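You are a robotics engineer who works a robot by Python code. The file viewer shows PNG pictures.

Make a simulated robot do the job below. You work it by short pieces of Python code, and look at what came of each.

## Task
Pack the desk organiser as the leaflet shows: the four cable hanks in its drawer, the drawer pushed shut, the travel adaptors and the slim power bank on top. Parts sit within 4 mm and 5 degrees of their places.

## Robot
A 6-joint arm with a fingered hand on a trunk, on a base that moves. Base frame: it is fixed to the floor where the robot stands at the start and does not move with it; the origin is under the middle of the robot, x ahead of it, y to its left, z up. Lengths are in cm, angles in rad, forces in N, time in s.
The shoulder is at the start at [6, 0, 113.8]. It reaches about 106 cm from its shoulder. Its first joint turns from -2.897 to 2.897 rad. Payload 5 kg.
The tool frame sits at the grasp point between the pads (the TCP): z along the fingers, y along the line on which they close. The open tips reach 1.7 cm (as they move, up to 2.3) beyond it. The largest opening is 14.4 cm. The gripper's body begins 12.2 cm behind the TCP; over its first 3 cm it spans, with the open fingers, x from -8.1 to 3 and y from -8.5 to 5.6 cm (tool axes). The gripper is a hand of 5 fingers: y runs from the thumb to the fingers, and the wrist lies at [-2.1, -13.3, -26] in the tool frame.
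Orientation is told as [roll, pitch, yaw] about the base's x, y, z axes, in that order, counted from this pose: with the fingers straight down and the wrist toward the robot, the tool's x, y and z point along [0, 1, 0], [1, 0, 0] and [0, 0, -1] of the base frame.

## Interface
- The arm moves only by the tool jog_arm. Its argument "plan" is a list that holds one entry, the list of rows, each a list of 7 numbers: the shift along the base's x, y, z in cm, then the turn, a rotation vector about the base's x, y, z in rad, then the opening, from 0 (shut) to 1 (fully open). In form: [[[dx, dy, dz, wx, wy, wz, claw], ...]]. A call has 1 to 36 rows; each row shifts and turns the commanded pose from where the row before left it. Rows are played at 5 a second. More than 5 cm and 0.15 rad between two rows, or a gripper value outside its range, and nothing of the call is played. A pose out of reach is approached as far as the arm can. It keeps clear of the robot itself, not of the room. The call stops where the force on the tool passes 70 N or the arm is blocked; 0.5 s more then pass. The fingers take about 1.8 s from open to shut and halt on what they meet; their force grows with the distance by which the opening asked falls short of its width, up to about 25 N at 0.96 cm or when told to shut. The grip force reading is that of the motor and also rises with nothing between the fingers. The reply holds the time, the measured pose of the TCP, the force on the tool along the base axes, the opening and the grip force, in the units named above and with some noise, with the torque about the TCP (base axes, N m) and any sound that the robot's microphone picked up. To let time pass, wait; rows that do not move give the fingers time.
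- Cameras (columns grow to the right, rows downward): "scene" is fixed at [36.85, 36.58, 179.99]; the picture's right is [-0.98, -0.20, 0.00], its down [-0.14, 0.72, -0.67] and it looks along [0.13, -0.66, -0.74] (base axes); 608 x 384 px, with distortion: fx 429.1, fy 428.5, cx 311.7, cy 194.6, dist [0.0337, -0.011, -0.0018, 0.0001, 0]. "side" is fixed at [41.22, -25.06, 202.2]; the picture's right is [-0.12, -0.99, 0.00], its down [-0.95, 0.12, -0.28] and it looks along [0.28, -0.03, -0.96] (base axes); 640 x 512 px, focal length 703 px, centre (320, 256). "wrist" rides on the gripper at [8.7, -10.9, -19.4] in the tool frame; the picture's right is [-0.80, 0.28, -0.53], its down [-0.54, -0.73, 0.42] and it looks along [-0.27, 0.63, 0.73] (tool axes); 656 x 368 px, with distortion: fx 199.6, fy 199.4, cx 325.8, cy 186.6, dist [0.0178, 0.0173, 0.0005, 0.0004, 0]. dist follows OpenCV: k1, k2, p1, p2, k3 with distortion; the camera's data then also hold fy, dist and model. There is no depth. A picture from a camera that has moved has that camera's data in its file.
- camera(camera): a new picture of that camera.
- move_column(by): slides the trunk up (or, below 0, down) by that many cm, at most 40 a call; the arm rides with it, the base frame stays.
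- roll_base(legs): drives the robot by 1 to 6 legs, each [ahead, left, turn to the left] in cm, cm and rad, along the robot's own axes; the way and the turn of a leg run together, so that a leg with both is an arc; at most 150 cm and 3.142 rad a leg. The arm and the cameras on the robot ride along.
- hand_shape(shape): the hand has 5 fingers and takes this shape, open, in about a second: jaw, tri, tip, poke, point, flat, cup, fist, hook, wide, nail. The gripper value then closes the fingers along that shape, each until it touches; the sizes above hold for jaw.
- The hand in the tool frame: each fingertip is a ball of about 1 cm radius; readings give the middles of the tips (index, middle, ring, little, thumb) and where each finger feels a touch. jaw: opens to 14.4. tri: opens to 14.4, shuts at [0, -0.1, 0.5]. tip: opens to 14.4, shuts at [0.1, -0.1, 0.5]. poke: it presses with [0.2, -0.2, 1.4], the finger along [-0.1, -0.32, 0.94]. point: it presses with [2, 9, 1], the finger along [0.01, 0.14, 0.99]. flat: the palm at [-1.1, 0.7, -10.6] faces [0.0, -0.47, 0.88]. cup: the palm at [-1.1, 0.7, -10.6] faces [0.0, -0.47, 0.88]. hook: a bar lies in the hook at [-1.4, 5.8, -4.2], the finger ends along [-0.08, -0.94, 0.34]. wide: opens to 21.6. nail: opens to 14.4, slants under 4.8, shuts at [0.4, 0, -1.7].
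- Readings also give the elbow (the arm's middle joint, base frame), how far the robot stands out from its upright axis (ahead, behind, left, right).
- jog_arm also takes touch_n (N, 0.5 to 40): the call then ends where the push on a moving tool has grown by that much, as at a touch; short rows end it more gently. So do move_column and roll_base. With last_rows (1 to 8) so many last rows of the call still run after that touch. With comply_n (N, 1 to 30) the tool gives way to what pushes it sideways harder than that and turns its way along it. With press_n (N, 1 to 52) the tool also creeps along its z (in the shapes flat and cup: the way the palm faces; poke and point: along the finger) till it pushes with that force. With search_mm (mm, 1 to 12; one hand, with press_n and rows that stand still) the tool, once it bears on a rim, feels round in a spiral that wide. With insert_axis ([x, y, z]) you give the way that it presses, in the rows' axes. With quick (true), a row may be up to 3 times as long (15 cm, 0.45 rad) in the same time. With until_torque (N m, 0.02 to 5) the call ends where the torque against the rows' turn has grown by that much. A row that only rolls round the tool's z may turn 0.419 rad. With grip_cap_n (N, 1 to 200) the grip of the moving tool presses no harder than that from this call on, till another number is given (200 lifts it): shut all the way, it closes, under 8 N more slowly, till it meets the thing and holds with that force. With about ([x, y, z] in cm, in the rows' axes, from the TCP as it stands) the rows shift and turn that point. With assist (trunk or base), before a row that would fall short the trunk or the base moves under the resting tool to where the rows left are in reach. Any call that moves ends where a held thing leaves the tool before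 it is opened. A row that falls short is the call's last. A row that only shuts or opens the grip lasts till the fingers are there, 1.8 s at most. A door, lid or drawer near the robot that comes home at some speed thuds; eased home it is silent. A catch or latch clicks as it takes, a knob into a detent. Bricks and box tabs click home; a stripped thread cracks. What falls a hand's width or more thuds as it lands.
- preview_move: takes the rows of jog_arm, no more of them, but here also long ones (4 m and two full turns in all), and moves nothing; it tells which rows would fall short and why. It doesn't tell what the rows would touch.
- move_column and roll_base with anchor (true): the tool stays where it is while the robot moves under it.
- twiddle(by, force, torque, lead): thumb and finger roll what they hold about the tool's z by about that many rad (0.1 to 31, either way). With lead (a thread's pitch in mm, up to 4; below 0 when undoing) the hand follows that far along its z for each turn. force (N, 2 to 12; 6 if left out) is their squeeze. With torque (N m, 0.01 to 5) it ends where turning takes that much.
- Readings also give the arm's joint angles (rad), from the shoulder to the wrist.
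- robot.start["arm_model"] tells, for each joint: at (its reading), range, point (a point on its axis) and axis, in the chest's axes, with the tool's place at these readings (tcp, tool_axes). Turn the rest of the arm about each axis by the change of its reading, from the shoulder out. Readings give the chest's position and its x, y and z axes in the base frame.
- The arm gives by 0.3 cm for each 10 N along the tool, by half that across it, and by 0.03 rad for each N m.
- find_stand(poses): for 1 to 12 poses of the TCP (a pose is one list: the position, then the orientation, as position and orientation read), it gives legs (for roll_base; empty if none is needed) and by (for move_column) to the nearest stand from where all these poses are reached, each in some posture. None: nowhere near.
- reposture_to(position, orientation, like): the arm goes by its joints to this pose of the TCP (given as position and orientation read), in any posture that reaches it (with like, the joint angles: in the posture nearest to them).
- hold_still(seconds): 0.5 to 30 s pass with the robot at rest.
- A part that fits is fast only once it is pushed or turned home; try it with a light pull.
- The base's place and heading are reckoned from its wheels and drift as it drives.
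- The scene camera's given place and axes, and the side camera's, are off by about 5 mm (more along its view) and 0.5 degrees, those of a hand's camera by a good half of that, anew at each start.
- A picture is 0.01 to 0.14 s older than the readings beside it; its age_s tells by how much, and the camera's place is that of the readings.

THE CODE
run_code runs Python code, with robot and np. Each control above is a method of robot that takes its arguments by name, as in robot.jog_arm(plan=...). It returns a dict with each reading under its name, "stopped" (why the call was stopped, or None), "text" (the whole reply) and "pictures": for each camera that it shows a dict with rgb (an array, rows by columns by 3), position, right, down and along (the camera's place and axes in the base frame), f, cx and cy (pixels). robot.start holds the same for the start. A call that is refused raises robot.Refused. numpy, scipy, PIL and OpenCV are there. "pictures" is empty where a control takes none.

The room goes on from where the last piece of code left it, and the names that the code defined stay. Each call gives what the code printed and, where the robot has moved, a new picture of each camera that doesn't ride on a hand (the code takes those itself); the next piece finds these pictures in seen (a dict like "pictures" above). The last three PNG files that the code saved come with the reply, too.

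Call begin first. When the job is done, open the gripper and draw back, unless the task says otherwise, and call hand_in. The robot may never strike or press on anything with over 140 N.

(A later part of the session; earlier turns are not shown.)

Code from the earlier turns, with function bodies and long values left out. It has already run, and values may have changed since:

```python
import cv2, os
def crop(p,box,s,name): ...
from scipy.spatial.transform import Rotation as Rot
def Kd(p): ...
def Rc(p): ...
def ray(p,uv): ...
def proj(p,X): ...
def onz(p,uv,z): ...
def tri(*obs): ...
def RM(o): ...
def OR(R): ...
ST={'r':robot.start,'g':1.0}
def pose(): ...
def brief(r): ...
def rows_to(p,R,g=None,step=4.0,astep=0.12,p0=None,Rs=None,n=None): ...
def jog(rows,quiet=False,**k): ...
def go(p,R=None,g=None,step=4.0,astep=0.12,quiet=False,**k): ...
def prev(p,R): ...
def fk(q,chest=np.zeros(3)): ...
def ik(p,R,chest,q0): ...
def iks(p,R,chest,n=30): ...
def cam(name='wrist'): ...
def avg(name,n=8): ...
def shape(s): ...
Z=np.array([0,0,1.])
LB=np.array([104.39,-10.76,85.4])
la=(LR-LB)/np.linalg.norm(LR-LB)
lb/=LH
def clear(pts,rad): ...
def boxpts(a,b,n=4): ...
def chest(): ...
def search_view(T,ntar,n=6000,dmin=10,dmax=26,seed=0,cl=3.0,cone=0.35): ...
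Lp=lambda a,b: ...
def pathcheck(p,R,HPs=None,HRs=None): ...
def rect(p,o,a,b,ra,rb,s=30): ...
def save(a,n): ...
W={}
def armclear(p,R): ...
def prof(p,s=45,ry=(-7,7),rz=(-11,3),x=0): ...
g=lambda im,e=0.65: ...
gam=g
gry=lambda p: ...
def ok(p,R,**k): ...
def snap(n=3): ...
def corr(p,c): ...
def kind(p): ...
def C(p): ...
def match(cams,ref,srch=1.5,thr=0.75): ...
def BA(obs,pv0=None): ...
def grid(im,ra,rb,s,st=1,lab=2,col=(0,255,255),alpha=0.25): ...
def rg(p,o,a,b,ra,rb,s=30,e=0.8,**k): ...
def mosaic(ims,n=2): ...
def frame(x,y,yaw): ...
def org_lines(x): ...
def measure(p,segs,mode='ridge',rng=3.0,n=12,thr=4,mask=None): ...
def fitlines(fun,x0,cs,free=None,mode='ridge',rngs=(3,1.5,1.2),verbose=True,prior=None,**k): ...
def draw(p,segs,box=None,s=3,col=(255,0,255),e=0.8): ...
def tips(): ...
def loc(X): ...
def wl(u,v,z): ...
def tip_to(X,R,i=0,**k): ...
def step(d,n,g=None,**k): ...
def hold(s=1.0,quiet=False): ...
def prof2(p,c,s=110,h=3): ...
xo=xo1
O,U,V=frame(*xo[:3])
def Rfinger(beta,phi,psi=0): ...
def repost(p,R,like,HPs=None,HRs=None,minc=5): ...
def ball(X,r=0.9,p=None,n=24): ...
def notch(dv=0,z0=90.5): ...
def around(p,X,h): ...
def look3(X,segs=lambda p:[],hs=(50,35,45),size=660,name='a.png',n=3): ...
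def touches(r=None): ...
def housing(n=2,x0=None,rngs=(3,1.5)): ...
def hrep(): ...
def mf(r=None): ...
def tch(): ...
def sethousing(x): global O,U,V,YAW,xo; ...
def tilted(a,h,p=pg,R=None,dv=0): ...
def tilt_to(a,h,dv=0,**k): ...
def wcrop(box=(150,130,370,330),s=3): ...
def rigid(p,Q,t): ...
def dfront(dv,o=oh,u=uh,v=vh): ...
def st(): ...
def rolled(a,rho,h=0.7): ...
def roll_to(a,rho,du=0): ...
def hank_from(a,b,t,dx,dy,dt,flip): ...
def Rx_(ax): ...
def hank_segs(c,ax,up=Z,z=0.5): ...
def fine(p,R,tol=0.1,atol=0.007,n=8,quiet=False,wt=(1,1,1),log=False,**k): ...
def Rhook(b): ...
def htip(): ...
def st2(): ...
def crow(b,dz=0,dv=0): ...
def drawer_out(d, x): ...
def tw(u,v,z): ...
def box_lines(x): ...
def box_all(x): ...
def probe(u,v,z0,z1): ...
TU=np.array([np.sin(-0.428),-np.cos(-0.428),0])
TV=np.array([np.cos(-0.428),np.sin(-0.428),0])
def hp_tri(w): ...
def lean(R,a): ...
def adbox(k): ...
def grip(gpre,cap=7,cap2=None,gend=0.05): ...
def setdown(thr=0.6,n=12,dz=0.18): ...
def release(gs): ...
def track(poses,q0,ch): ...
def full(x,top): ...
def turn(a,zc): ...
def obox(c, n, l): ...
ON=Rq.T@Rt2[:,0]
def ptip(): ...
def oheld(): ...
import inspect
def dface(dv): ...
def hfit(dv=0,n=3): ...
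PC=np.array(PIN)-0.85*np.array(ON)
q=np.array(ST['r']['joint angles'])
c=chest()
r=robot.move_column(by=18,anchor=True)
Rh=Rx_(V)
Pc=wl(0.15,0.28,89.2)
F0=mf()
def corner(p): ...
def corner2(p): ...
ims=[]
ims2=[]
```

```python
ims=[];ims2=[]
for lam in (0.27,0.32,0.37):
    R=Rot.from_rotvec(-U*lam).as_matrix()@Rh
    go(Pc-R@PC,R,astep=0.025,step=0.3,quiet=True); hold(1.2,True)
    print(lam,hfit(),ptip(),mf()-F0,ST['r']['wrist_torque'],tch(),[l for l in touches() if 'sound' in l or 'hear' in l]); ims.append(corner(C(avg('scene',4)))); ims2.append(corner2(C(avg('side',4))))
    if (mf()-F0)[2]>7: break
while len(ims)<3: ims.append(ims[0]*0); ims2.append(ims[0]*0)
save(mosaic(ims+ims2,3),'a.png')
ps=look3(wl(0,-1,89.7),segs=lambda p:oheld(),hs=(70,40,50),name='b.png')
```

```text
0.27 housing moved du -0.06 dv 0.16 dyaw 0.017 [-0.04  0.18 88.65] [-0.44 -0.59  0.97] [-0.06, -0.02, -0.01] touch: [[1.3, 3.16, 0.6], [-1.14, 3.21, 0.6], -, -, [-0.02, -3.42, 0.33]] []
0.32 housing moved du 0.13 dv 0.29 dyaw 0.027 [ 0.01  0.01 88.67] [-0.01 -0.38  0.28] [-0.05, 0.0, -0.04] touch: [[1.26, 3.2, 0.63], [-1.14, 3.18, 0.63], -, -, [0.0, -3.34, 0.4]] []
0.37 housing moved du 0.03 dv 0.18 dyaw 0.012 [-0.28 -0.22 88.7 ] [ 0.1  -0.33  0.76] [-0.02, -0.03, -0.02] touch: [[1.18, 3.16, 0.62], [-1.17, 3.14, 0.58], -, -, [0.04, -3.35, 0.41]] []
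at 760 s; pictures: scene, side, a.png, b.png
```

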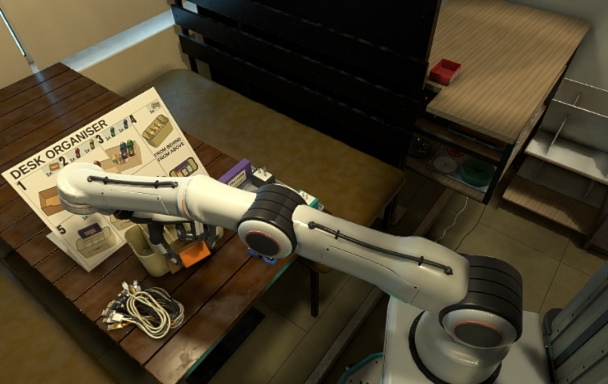

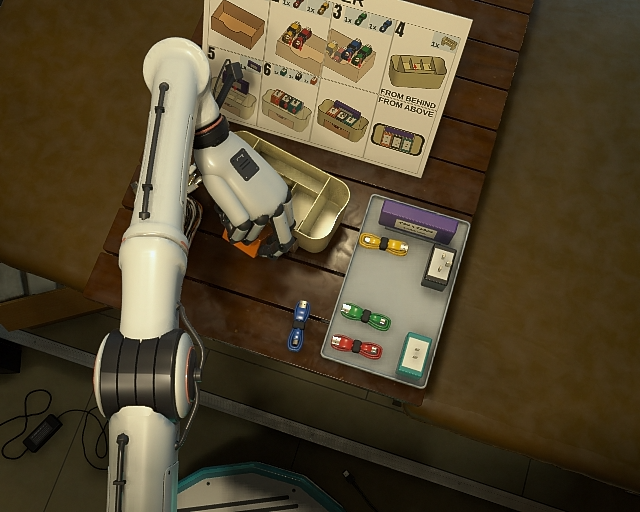

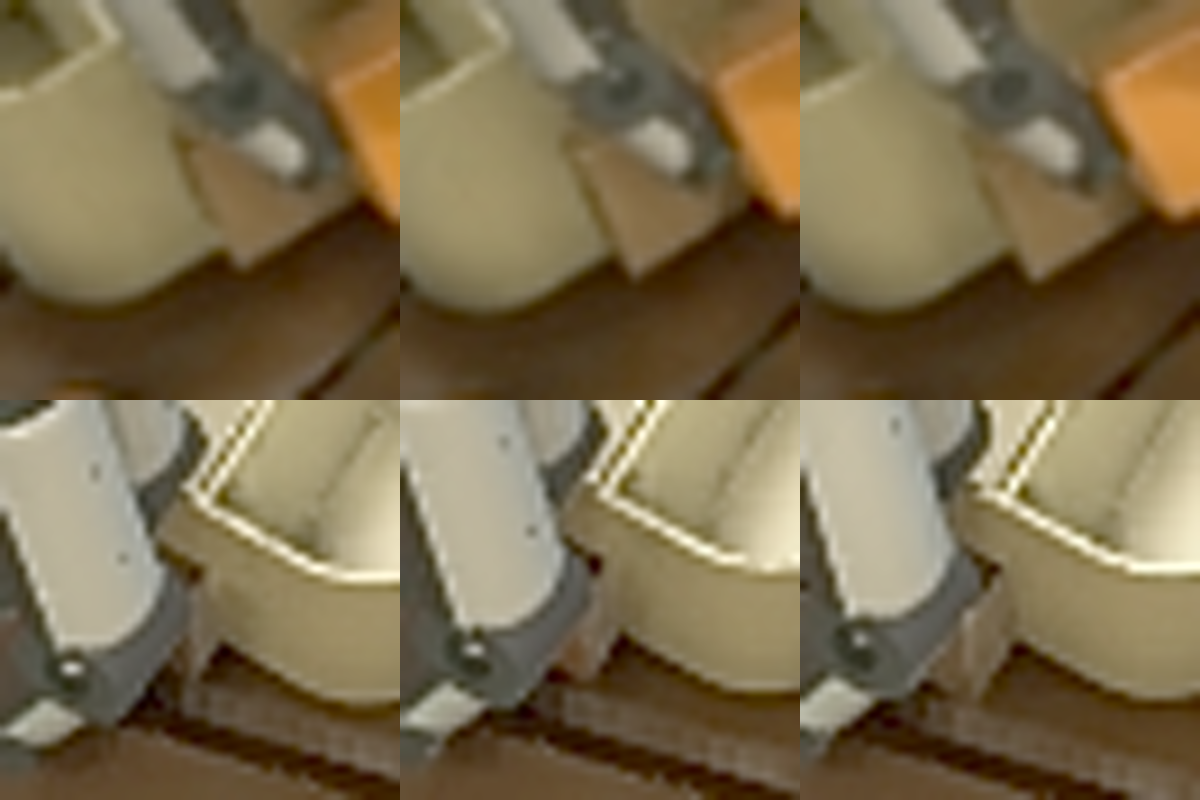

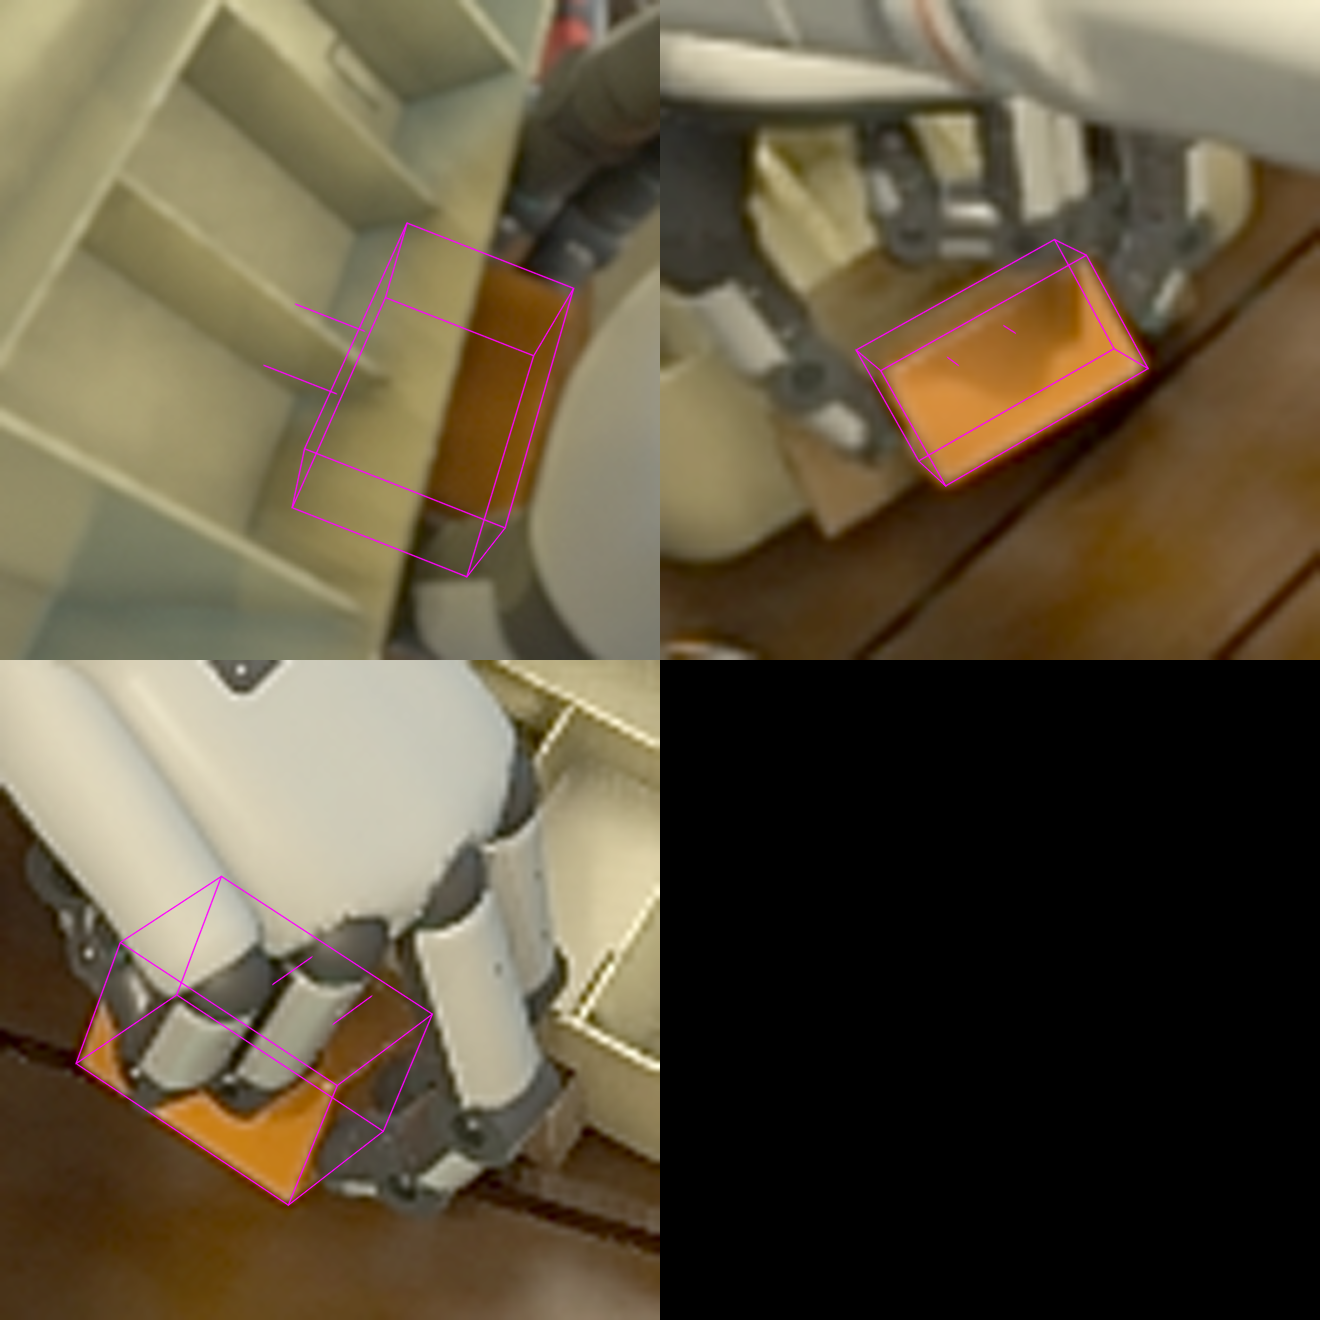

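```python
print(xo[:3])
for i in range(5):
    step(-V*0.5,2,quiet=True); hold(0.7,True)
    print(hfit(),ptip(),mf()-F0)
ps=look3(wl(0,-2,89),segs=lambda p:oheld(),hs=(90,50,70),name='b.png')
```

```text
[ 81.17 -19.98  -0.63]
housing moved du 0.00 dv 0.01 dyaw 0.000 [-0.22 -0.75 88.65] [-0.16  0.1   0.31]
housing moved du -0.01 dv 0.00 dyaw -0.001 [-0.29 -1.27 88.63] [ 0.11 -0.22  0.59]
housing moved du -0.04 dv 0.06 dyaw -0.006 [-0.25 -1.74 88.55] [ 0.08 -0.18  0.29]
housing moved du 0.01 dv -0.02 dyaw 0.001 [-0.24 -2.26 88.56] [-0.21  0.44  0.73]
housing moved du 0.01 dv 0.01 dyaw 0.002 [-0.34 -2.84 88.53] [-0.35  0.12  0.27]
at 768 s; pictures: scene, side, b.png
```

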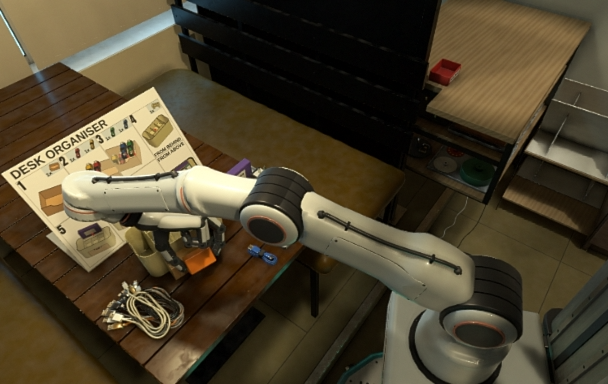

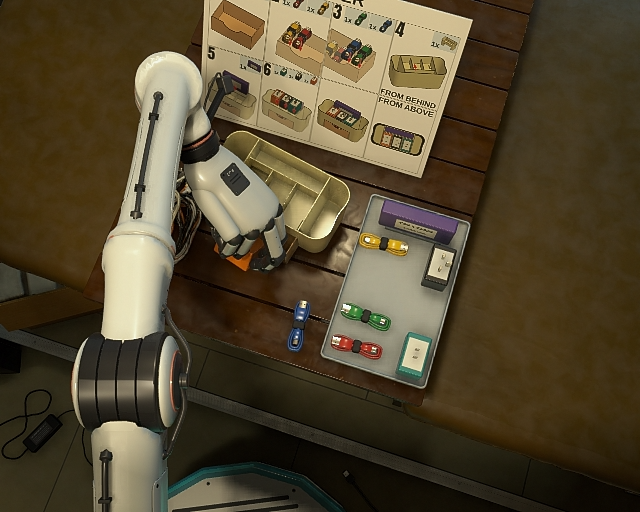

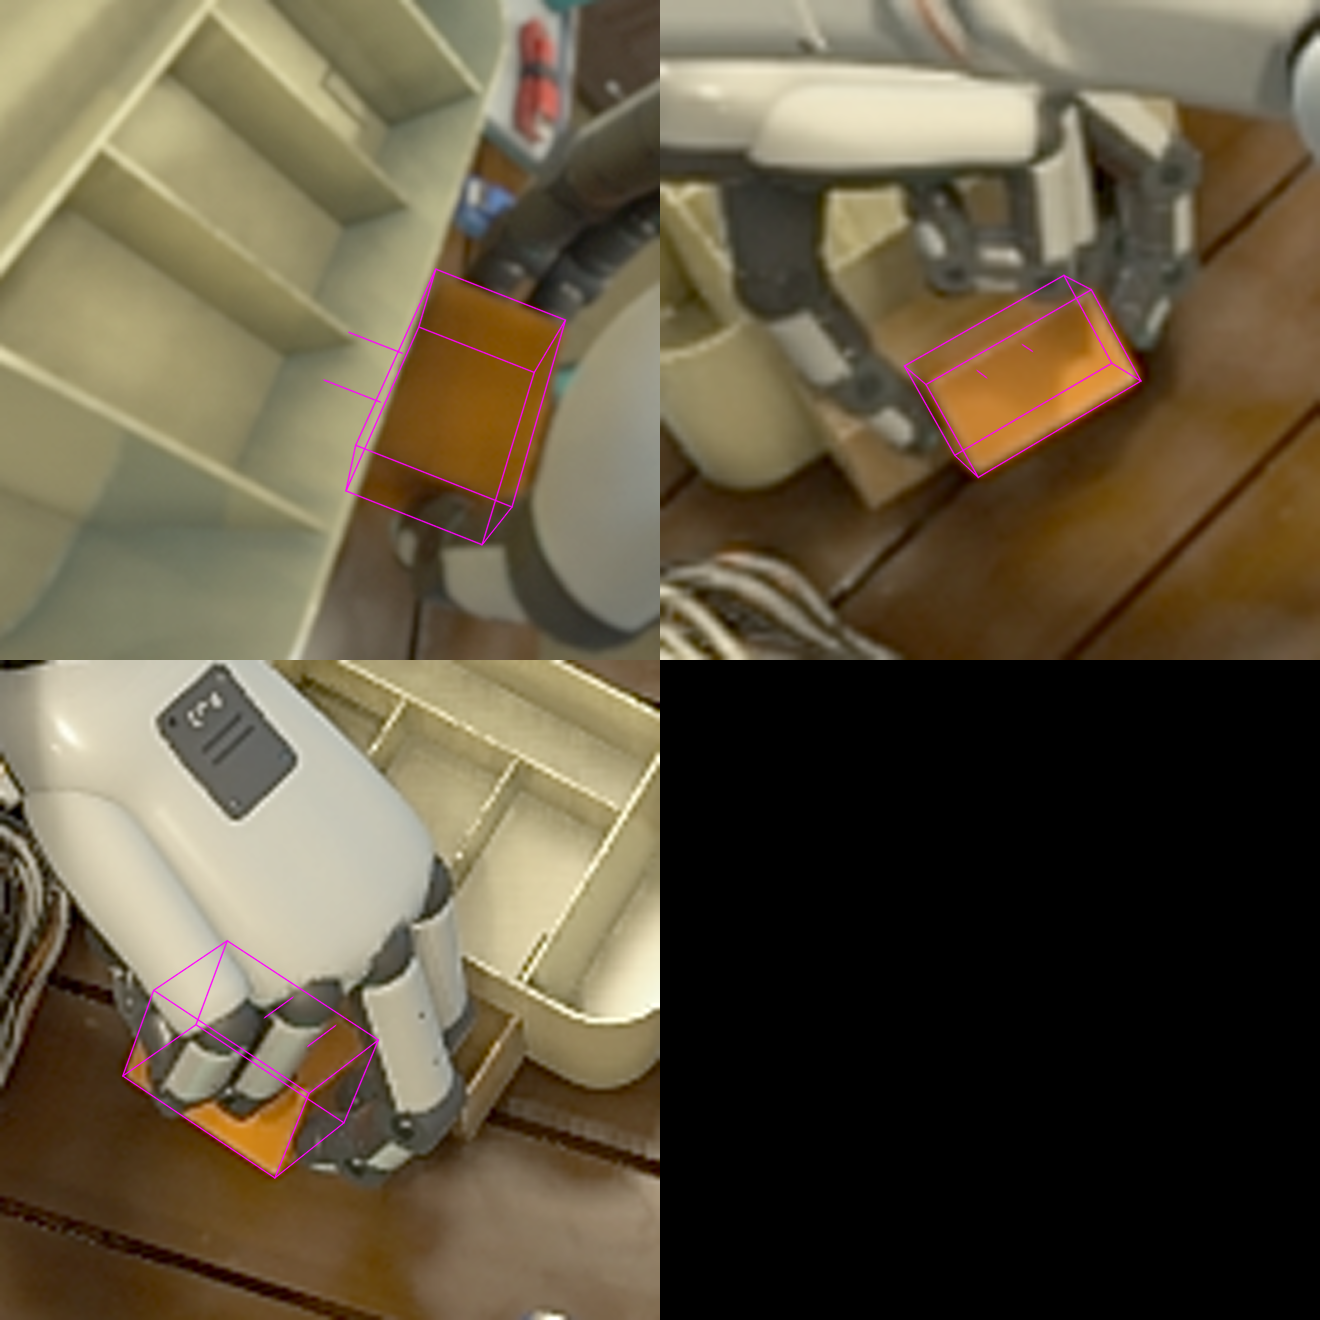

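```python
for i in range(9):
    t=ptip(); d=-V*0.6+U*np.clip(-0.1-t[0],-0.1,0.1)*0.5+Z*np.clip(88.62-t[2],-0.1,0.1)*0.5
    step(d,2,quiet=True); hold(0.6,True)
    xa=np.array(xo).copy(); s=hfit(); print(s,ptip(),mf()-F0)
    if np.linalg.norm(xo[:2]-xa[:2])>0.15: break
ps=look3(wl(0,-4,89),segs=lambda p:oheld(),hs=(110,55,80),name='b.png')
```

```text
housing moved du 0.01 dv -0.04 dyaw 0.001 [-0.14 -3.48 88.66] [-0.24  0.31  0.15]
housing moved du -0.01 dv 0.01 dyaw -0.001 [-0.12 -3.88 88.59] [-0.63 -0.55  0.23]
housing moved du -0.01 dv 0.01 dyaw -0.001 [-0.16 -4.57 88.69] [-0.47  0.18  0.41]
housing moved du -0.01 dv 0.01 dyaw -0.001 [-0.01 -5.2  88.66] [-0.06  0.01  0.02]
housing moved du -0.00 dv -0.00 dyaw -0.000 [-0.17 -5.82 88.58] [-0.46  0.15  0.17]
housing moved du 0.01 dv -0.02 dyaw 0.001 [-0.15 -6.33 88.74] [-0.25 -0.15  0.18]
housing moved du -0.01 dv 0.01 dyaw -0.001 [-0.08 -7.04 88.51] [-0.28  0.29  1.07]
housing moved du 0.00 dv -0.01 dyaw -0.000 [-0.09 -7.59 88.62] [ 0.02 -0.37 -0.34]
housing moved du 0.00 dv -0.00 dyaw 0.000 [-0.24 -8.27 88.75] [ 0.03  0.13 -0.04]
at 782 s; pictures: scene, side, b.png
```

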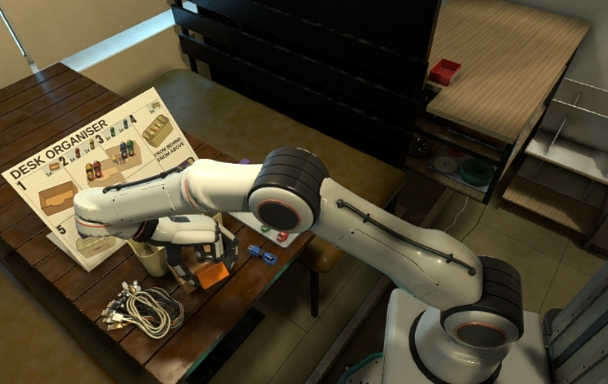

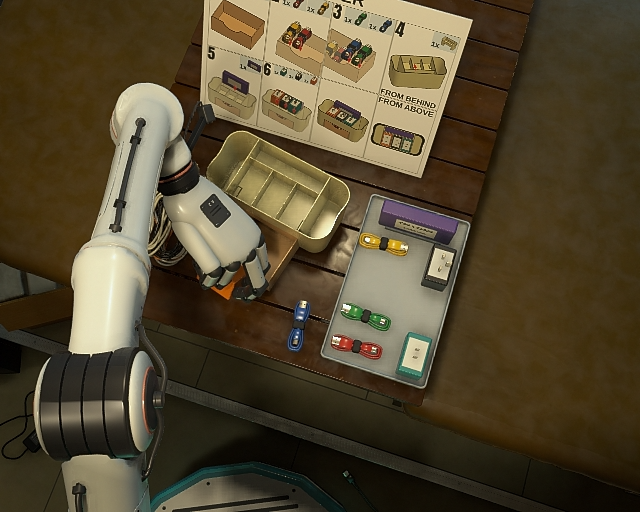

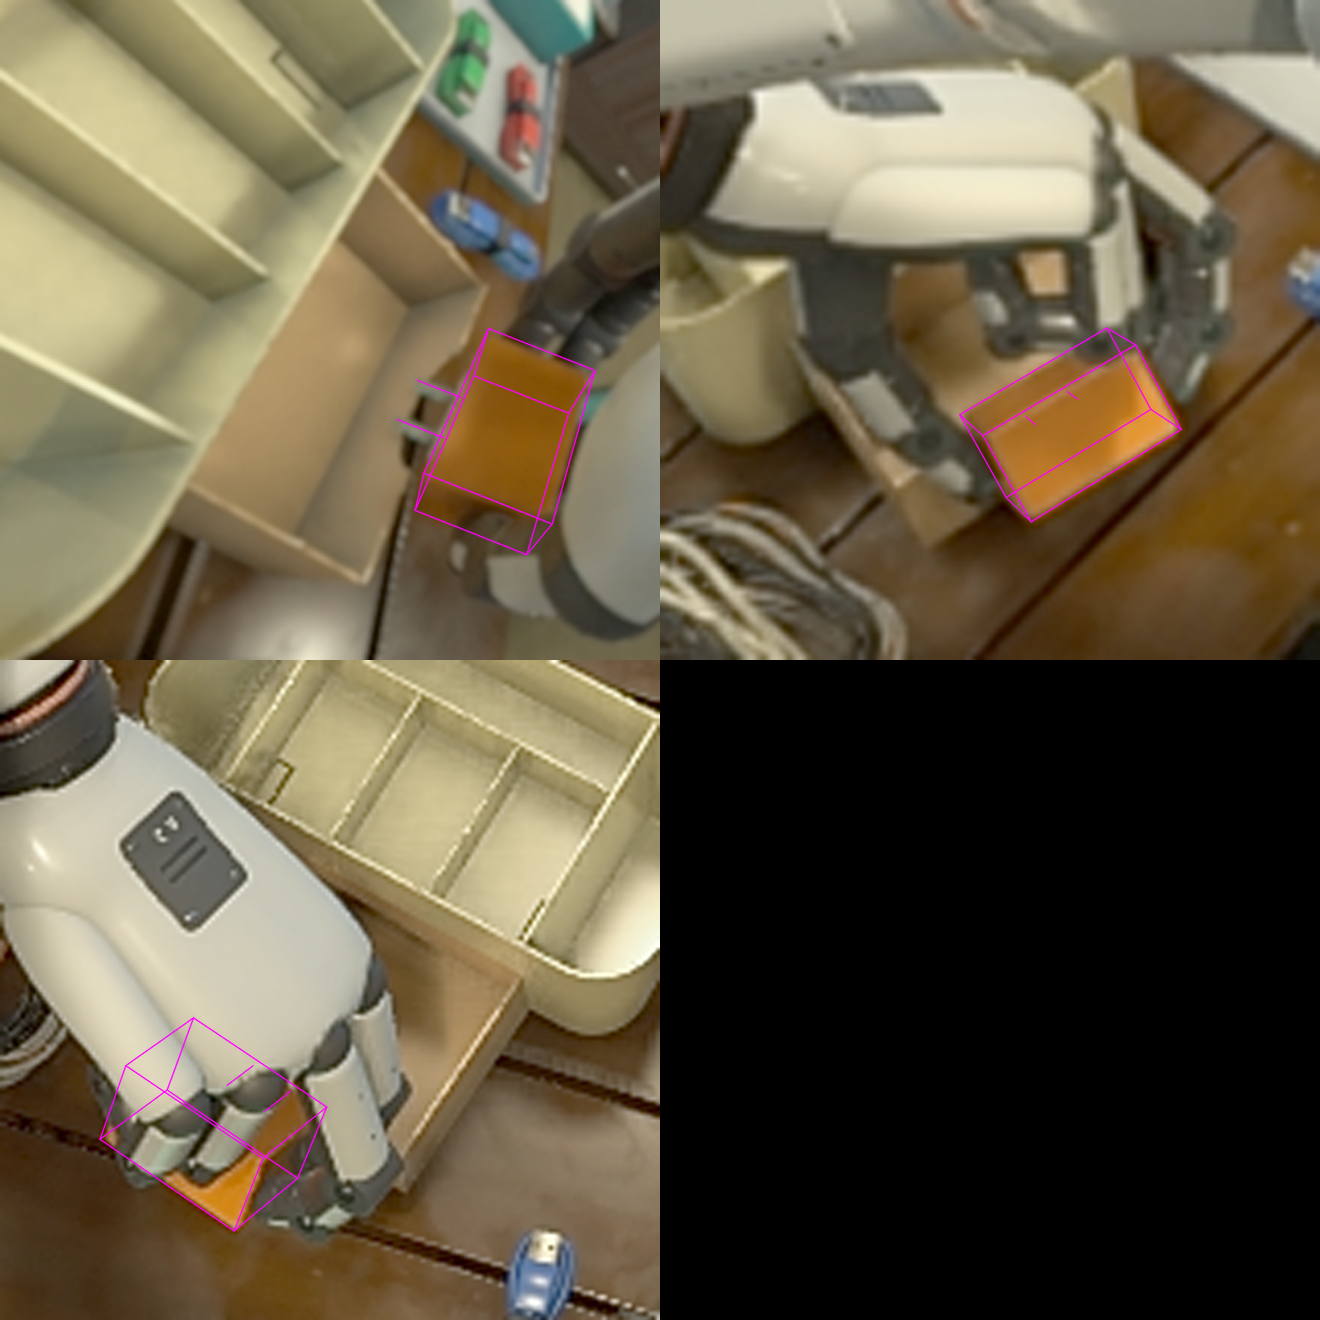

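```python
step(V*0.15+Z*0.5,2,quiet=True); step(Z*4,4,quiet=True)
p,R=pose(); Rh=Rx_(V)
go(p+Z*4,Rh,step=1.5,astep=0.06); ps=look3(wl(0,-4,88),hs=(110,55,80),name='b.png'); W['d0']=ps[0]
tgt=tw(-30,-1,103); print(pose()[0],tgt,ok(tgt,Rh))
go(tgt,Rh,step=2.5); hold(0.5,True); print(hfit())
sd=C(avg('side',10)); sc=C(avg('scene',10)); W['d1']=C(snap(4))
save(np.hstack([rg(sd,wl(0,0,90.4),U,V,(-9,9),(-12,4),40,e=0.6),rg(sd,wl(0,0,85.4),U,V,(-9,9),(-12,4),40,e=0.6)]),'a.png')
```

```text
pos [ 72.56 -12.99 101.24] ori [-0.007, -0.006, -2.206] F [0.4, 0.3, -1.2] T [0.01, -0.01, 0.02] w 5.75 gf 24.0 stop None
[ 72.54 -12.99 101.22] [ 70.58  -5.4  103.  ] True
pos [ 70.68  -5.52 102.81] ori [0.012, 0.003, -2.205] F [0.4, 0.4, -1.1] T [0.01, 0.04, -0.01] w 5.78 gf 24.0 stop None
housing moved du 0.01 dv -0.02 dyaw 0.002
at 790 s; pictures: scene, side, b.png, a.png
```

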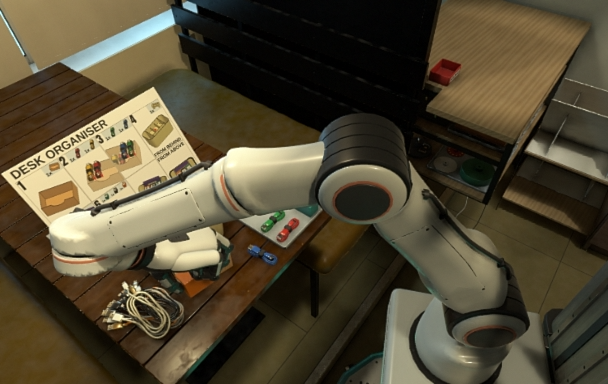

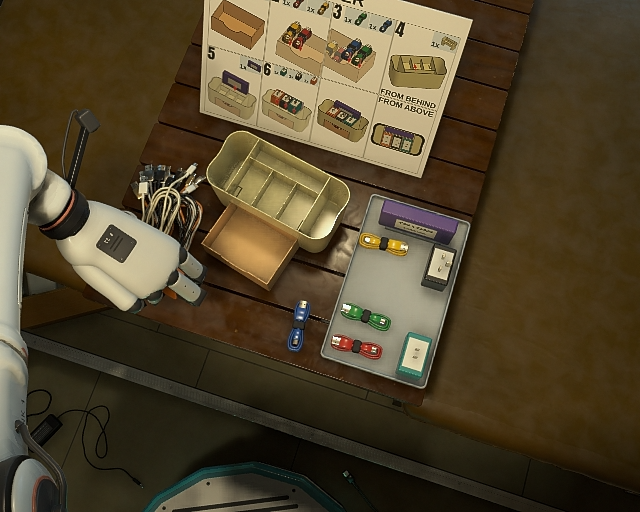

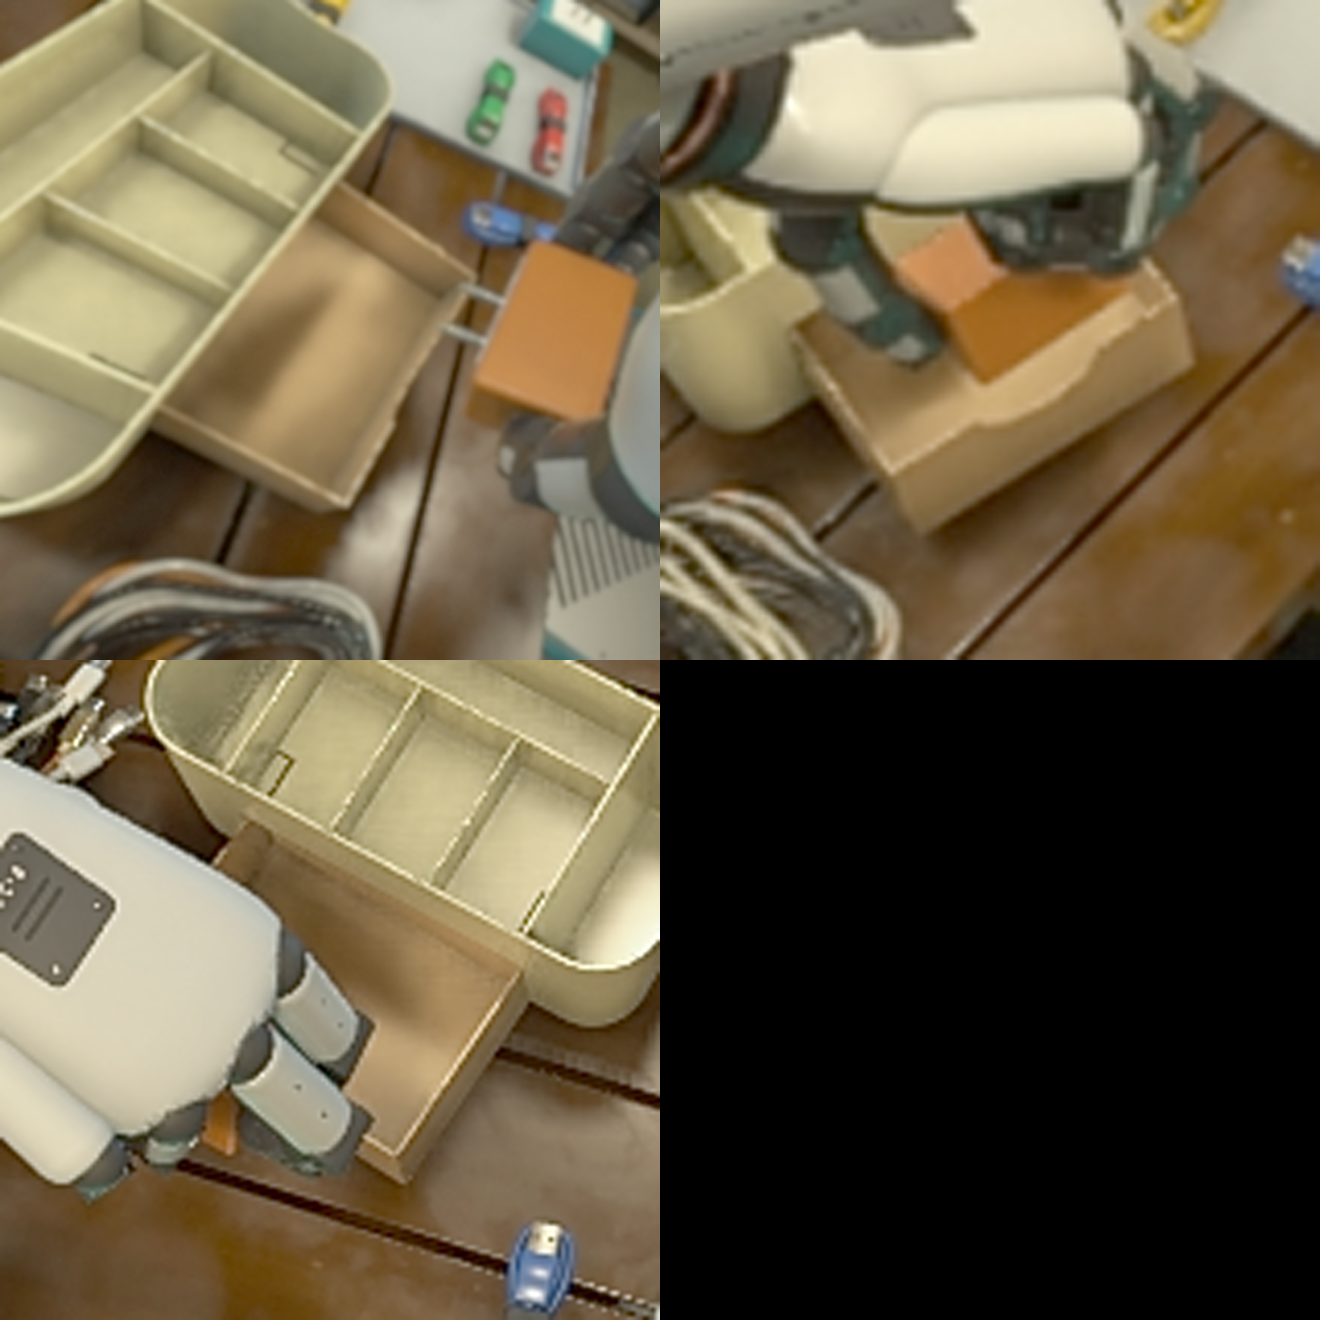

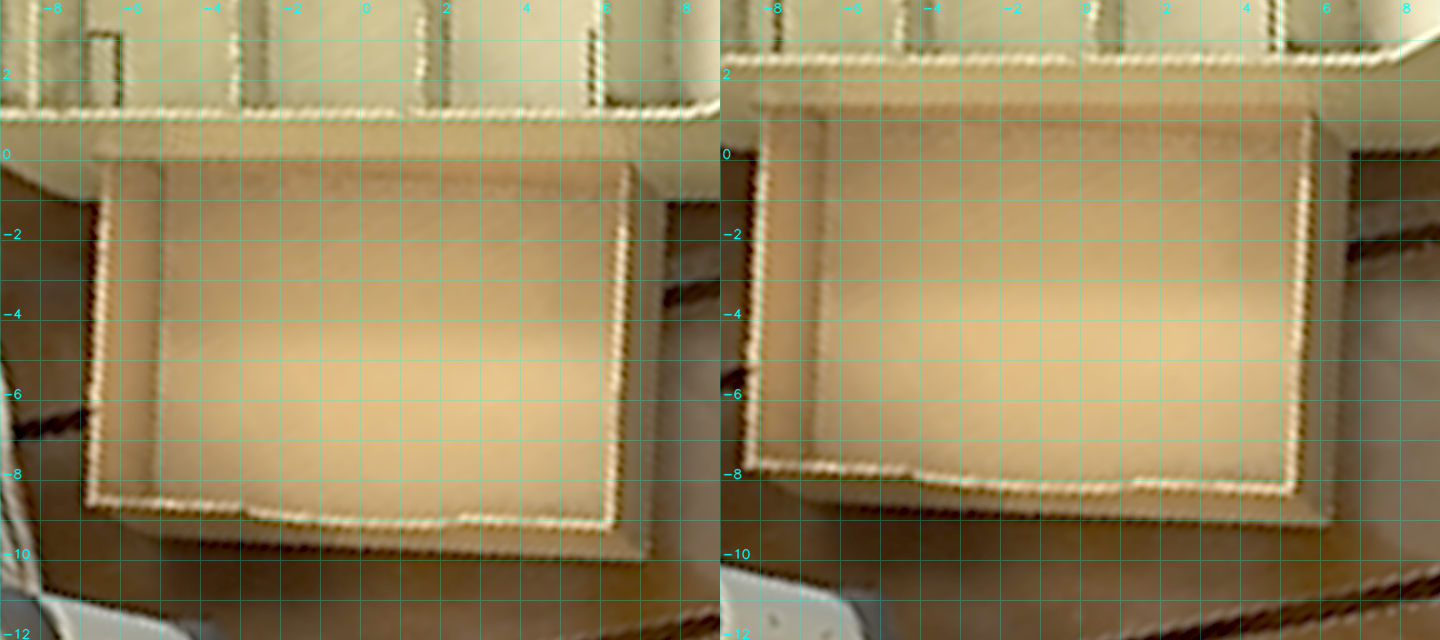

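```python
OC=np.array([0.27,-0.15,1.08]); PIN=np.array([4.28,-0.15,2.56])
Rl=Rot.from_rotvec(TU*np.arctan2(ON[2],ON[0])).as_matrix()@Rx_(TV); print(Rl@ON)
cO=tw(-26,-1.6,86.95); pl=cO-Rl@OC
P_,r_=hp_tri(6.8); print([ (np.round(loc(pl+Rl@q_),1).tolist()) for q_ in P_[:5]], (pl+P_@Rl.T)[:,2]-r_)
if ok(pl+Z*6,Rl):
    go(pl+Z*6,Rl,step=2.5,astep=0.08)
    if ok(pl,Rl):
        go(pl+Z*0.8,Rl,step=1.5,quiet=True); fine(pl+Z*0.6,Rl,tol=0.15,n=3); setdown()
ps=look3(cO,segs=lambda p:oheld(),hs=(80,40,50),name='b.png')
```

```text
[ 0.91 -0.41  0.  ]
[[2.9, -15.4, 87.8], [3.3, -17.6, 87.0], [-5.4, -18.3, 87.5], [4.1, -15.8, 89.5], [4.5, -18.0, 88.7]] [ 86.92  86.08  86.39  88.5   87.67  91.5   90.67  88.92  93.04  90.81  90.81  91.34  91.24  97.1   94.3   96.92  97.27 100.26 102.14 106.08 104.53]
pos [67.63 -8.75 93.82] ori [0.35, 0.001, -1.997] F [-0.4, 0.2, -1.2] T [0.01, 0.02, 0.0] w 5.78 gf 24.6 stop None
fine: err [-0.03 -0.01  0.  ] [0.002, 0.002, -0.005] it 3
down at [67.68 -8.63 87.98] F0 -0.87 F [-0.49  0.12  1.53] 3
at 801 s; pictures: scene, side, b.png
```

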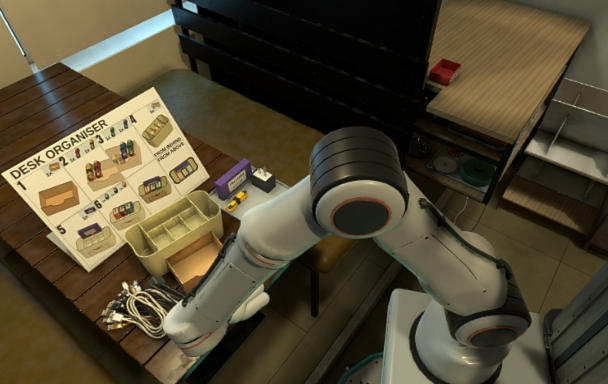

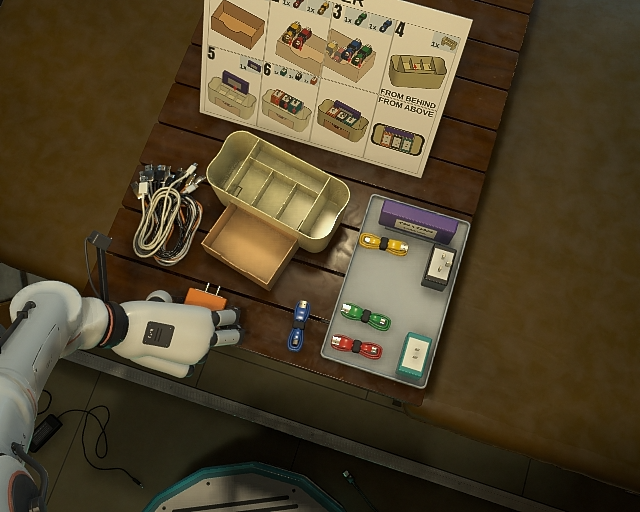

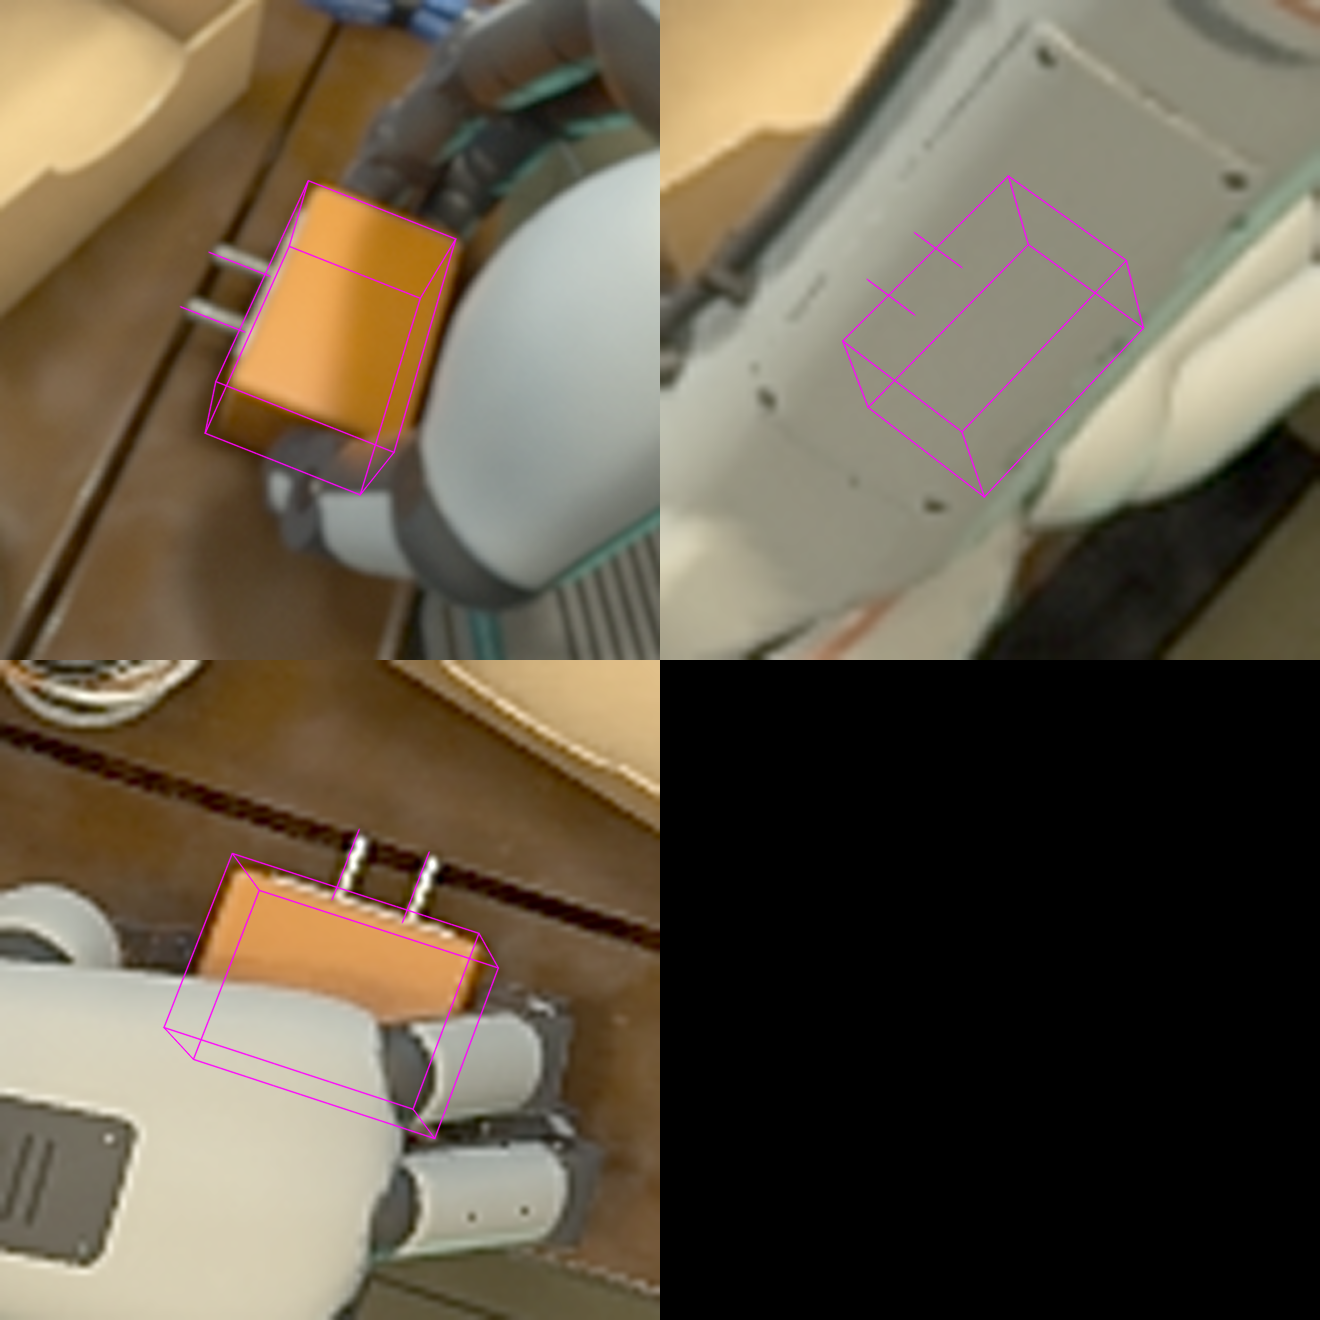

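```python
step(Z*0.1,1,quiet=True); pO,RO=pose()
release([0.42,0.5,0.58]); step(Z*8,6,quiet=True)
go(tw(-22,-3,104),Rx_(TV),step=2.5,astep=0.08)
print(LB,la,lb)
for k in ['l1','l2','l4','l5']:
    p=W[k]; print(k,p['position'],p['along'],((p['position']-LB)@la,(p['position']-LB)@lb,(p['position']-LB)@np.cross(la,lb)))
sd=C(avg('side',10))
save(rg(sd,LB,la,lb,(-25,25),(-1,33),24,e=1),'a.png')
```

```text
released 8.2 None
pos [ 65.43 -11.7  104.  ] ori [-0.001, 0.004, -2.0] F [0.5, 0.6, 0.1] T [-0.04, 0.01, -0.01] w 8.19 gf 0.0 stop None
[104.39 -10.76  85.4 ] [-0.43 -0.9   0.  ] [ 0.44 -0.21  0.87]
l1 [ 94.46 -22.18 112.54] [-0.03 -1.   -0.  ] (np.float64(14.571074618149574), np.float64(21.682098681908688), np.float64(16.82769387706738))
l2 [ 98.68 -13.44 112.3 ] [-0.03 -1.    0.  ] (np.float64(4.865890610810579), np.float64(21.508620921931296), np.float64(16.646285910084693))
l4 [ 90.25 -31.54 112.47] [-0.03 -1.   -0.  ] (np.float64(24.83232939797334), np.float64(21.719179688130723), np.float64(16.61822945879731))
l5 [ 85.89 -28.03 105.94] [-0.04 -1.    0.01] (np.float64(23.52598820009165), np.float64(13.362320344986541), np.float64(18.176104483830063))
at 807 s; pictures: scene, side, a.png
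```

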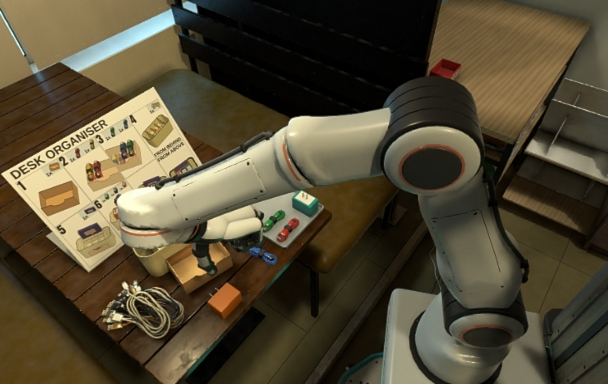

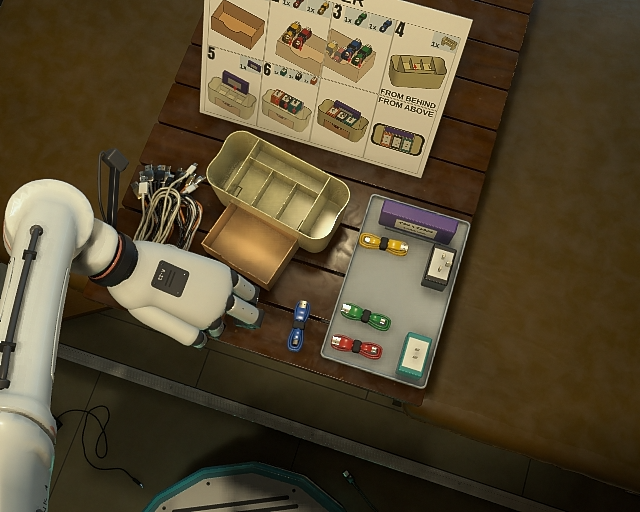

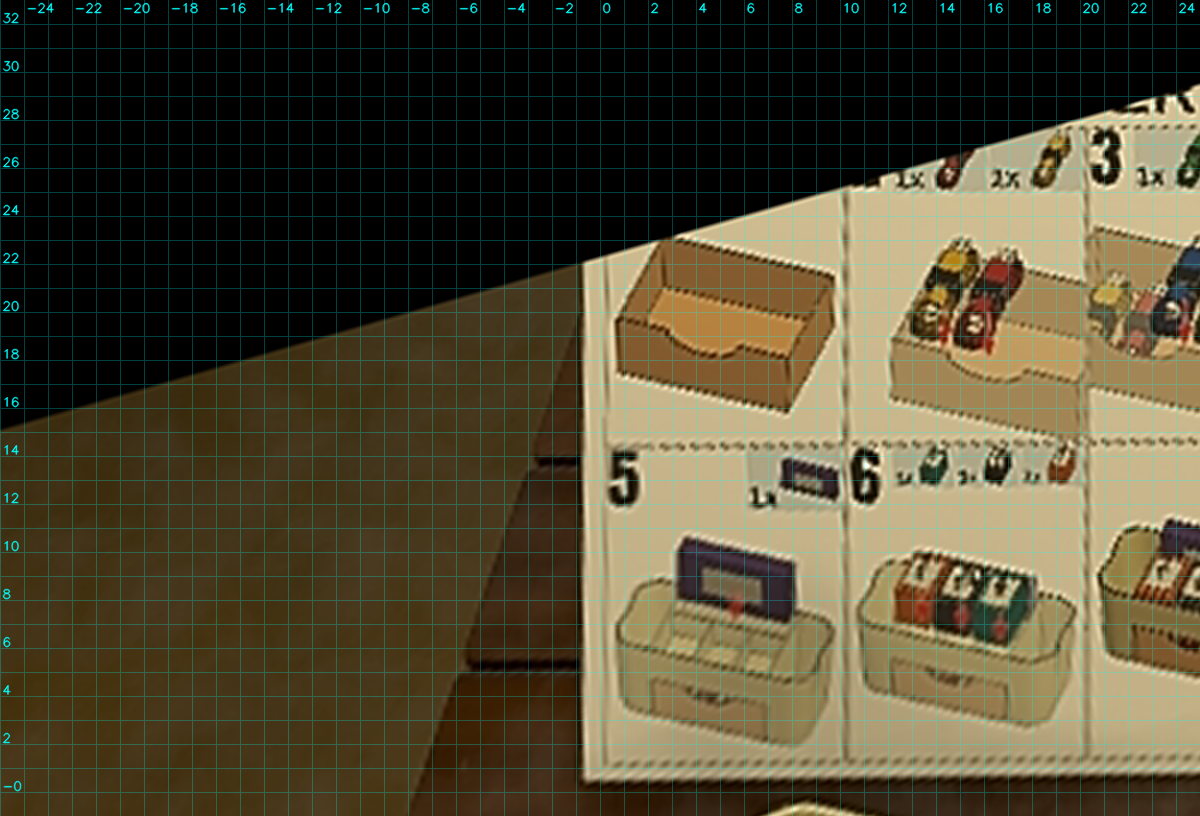

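```python
a=rg(C(W['l2']),LB,la,lb,(9.5,21),(14,25),70,e=0.8)
b=rg(C(W['l1']),LB,la,lb,(19.5,31),(14,25),70,e=0.8)
save(np.hstack([a,b]),'a.png')
a=gam(rect(C(W['l2']),LB,la,lb,(9.5,21),(14,25),70),0.8)
b=gam(rect(C(W['l1']),LB,la,lb,(19.5,31),(14,25),70),0.8)
save(np.hstack([a,b]),'b.png')
print(W['l1']['tp'],OR(W['l1']['tR']),W['l1']['q'],W['l2']['tp'],OR(W['l2']['tR']),W['l2']['q'])
```

```text
Traceback (most recent call last):
  File "code104", line 7, in <module>
    print(W['l1']['tp'],OR(W['l1']['tR']),W['l1']['q'],W['l2']['tp'],OR(W['l2']['tR']),W['l2']['q'])
          ~~~~~~~^^^^^^
KeyError: 'tp'
at 807 s; pictures: a.png, b.png
```

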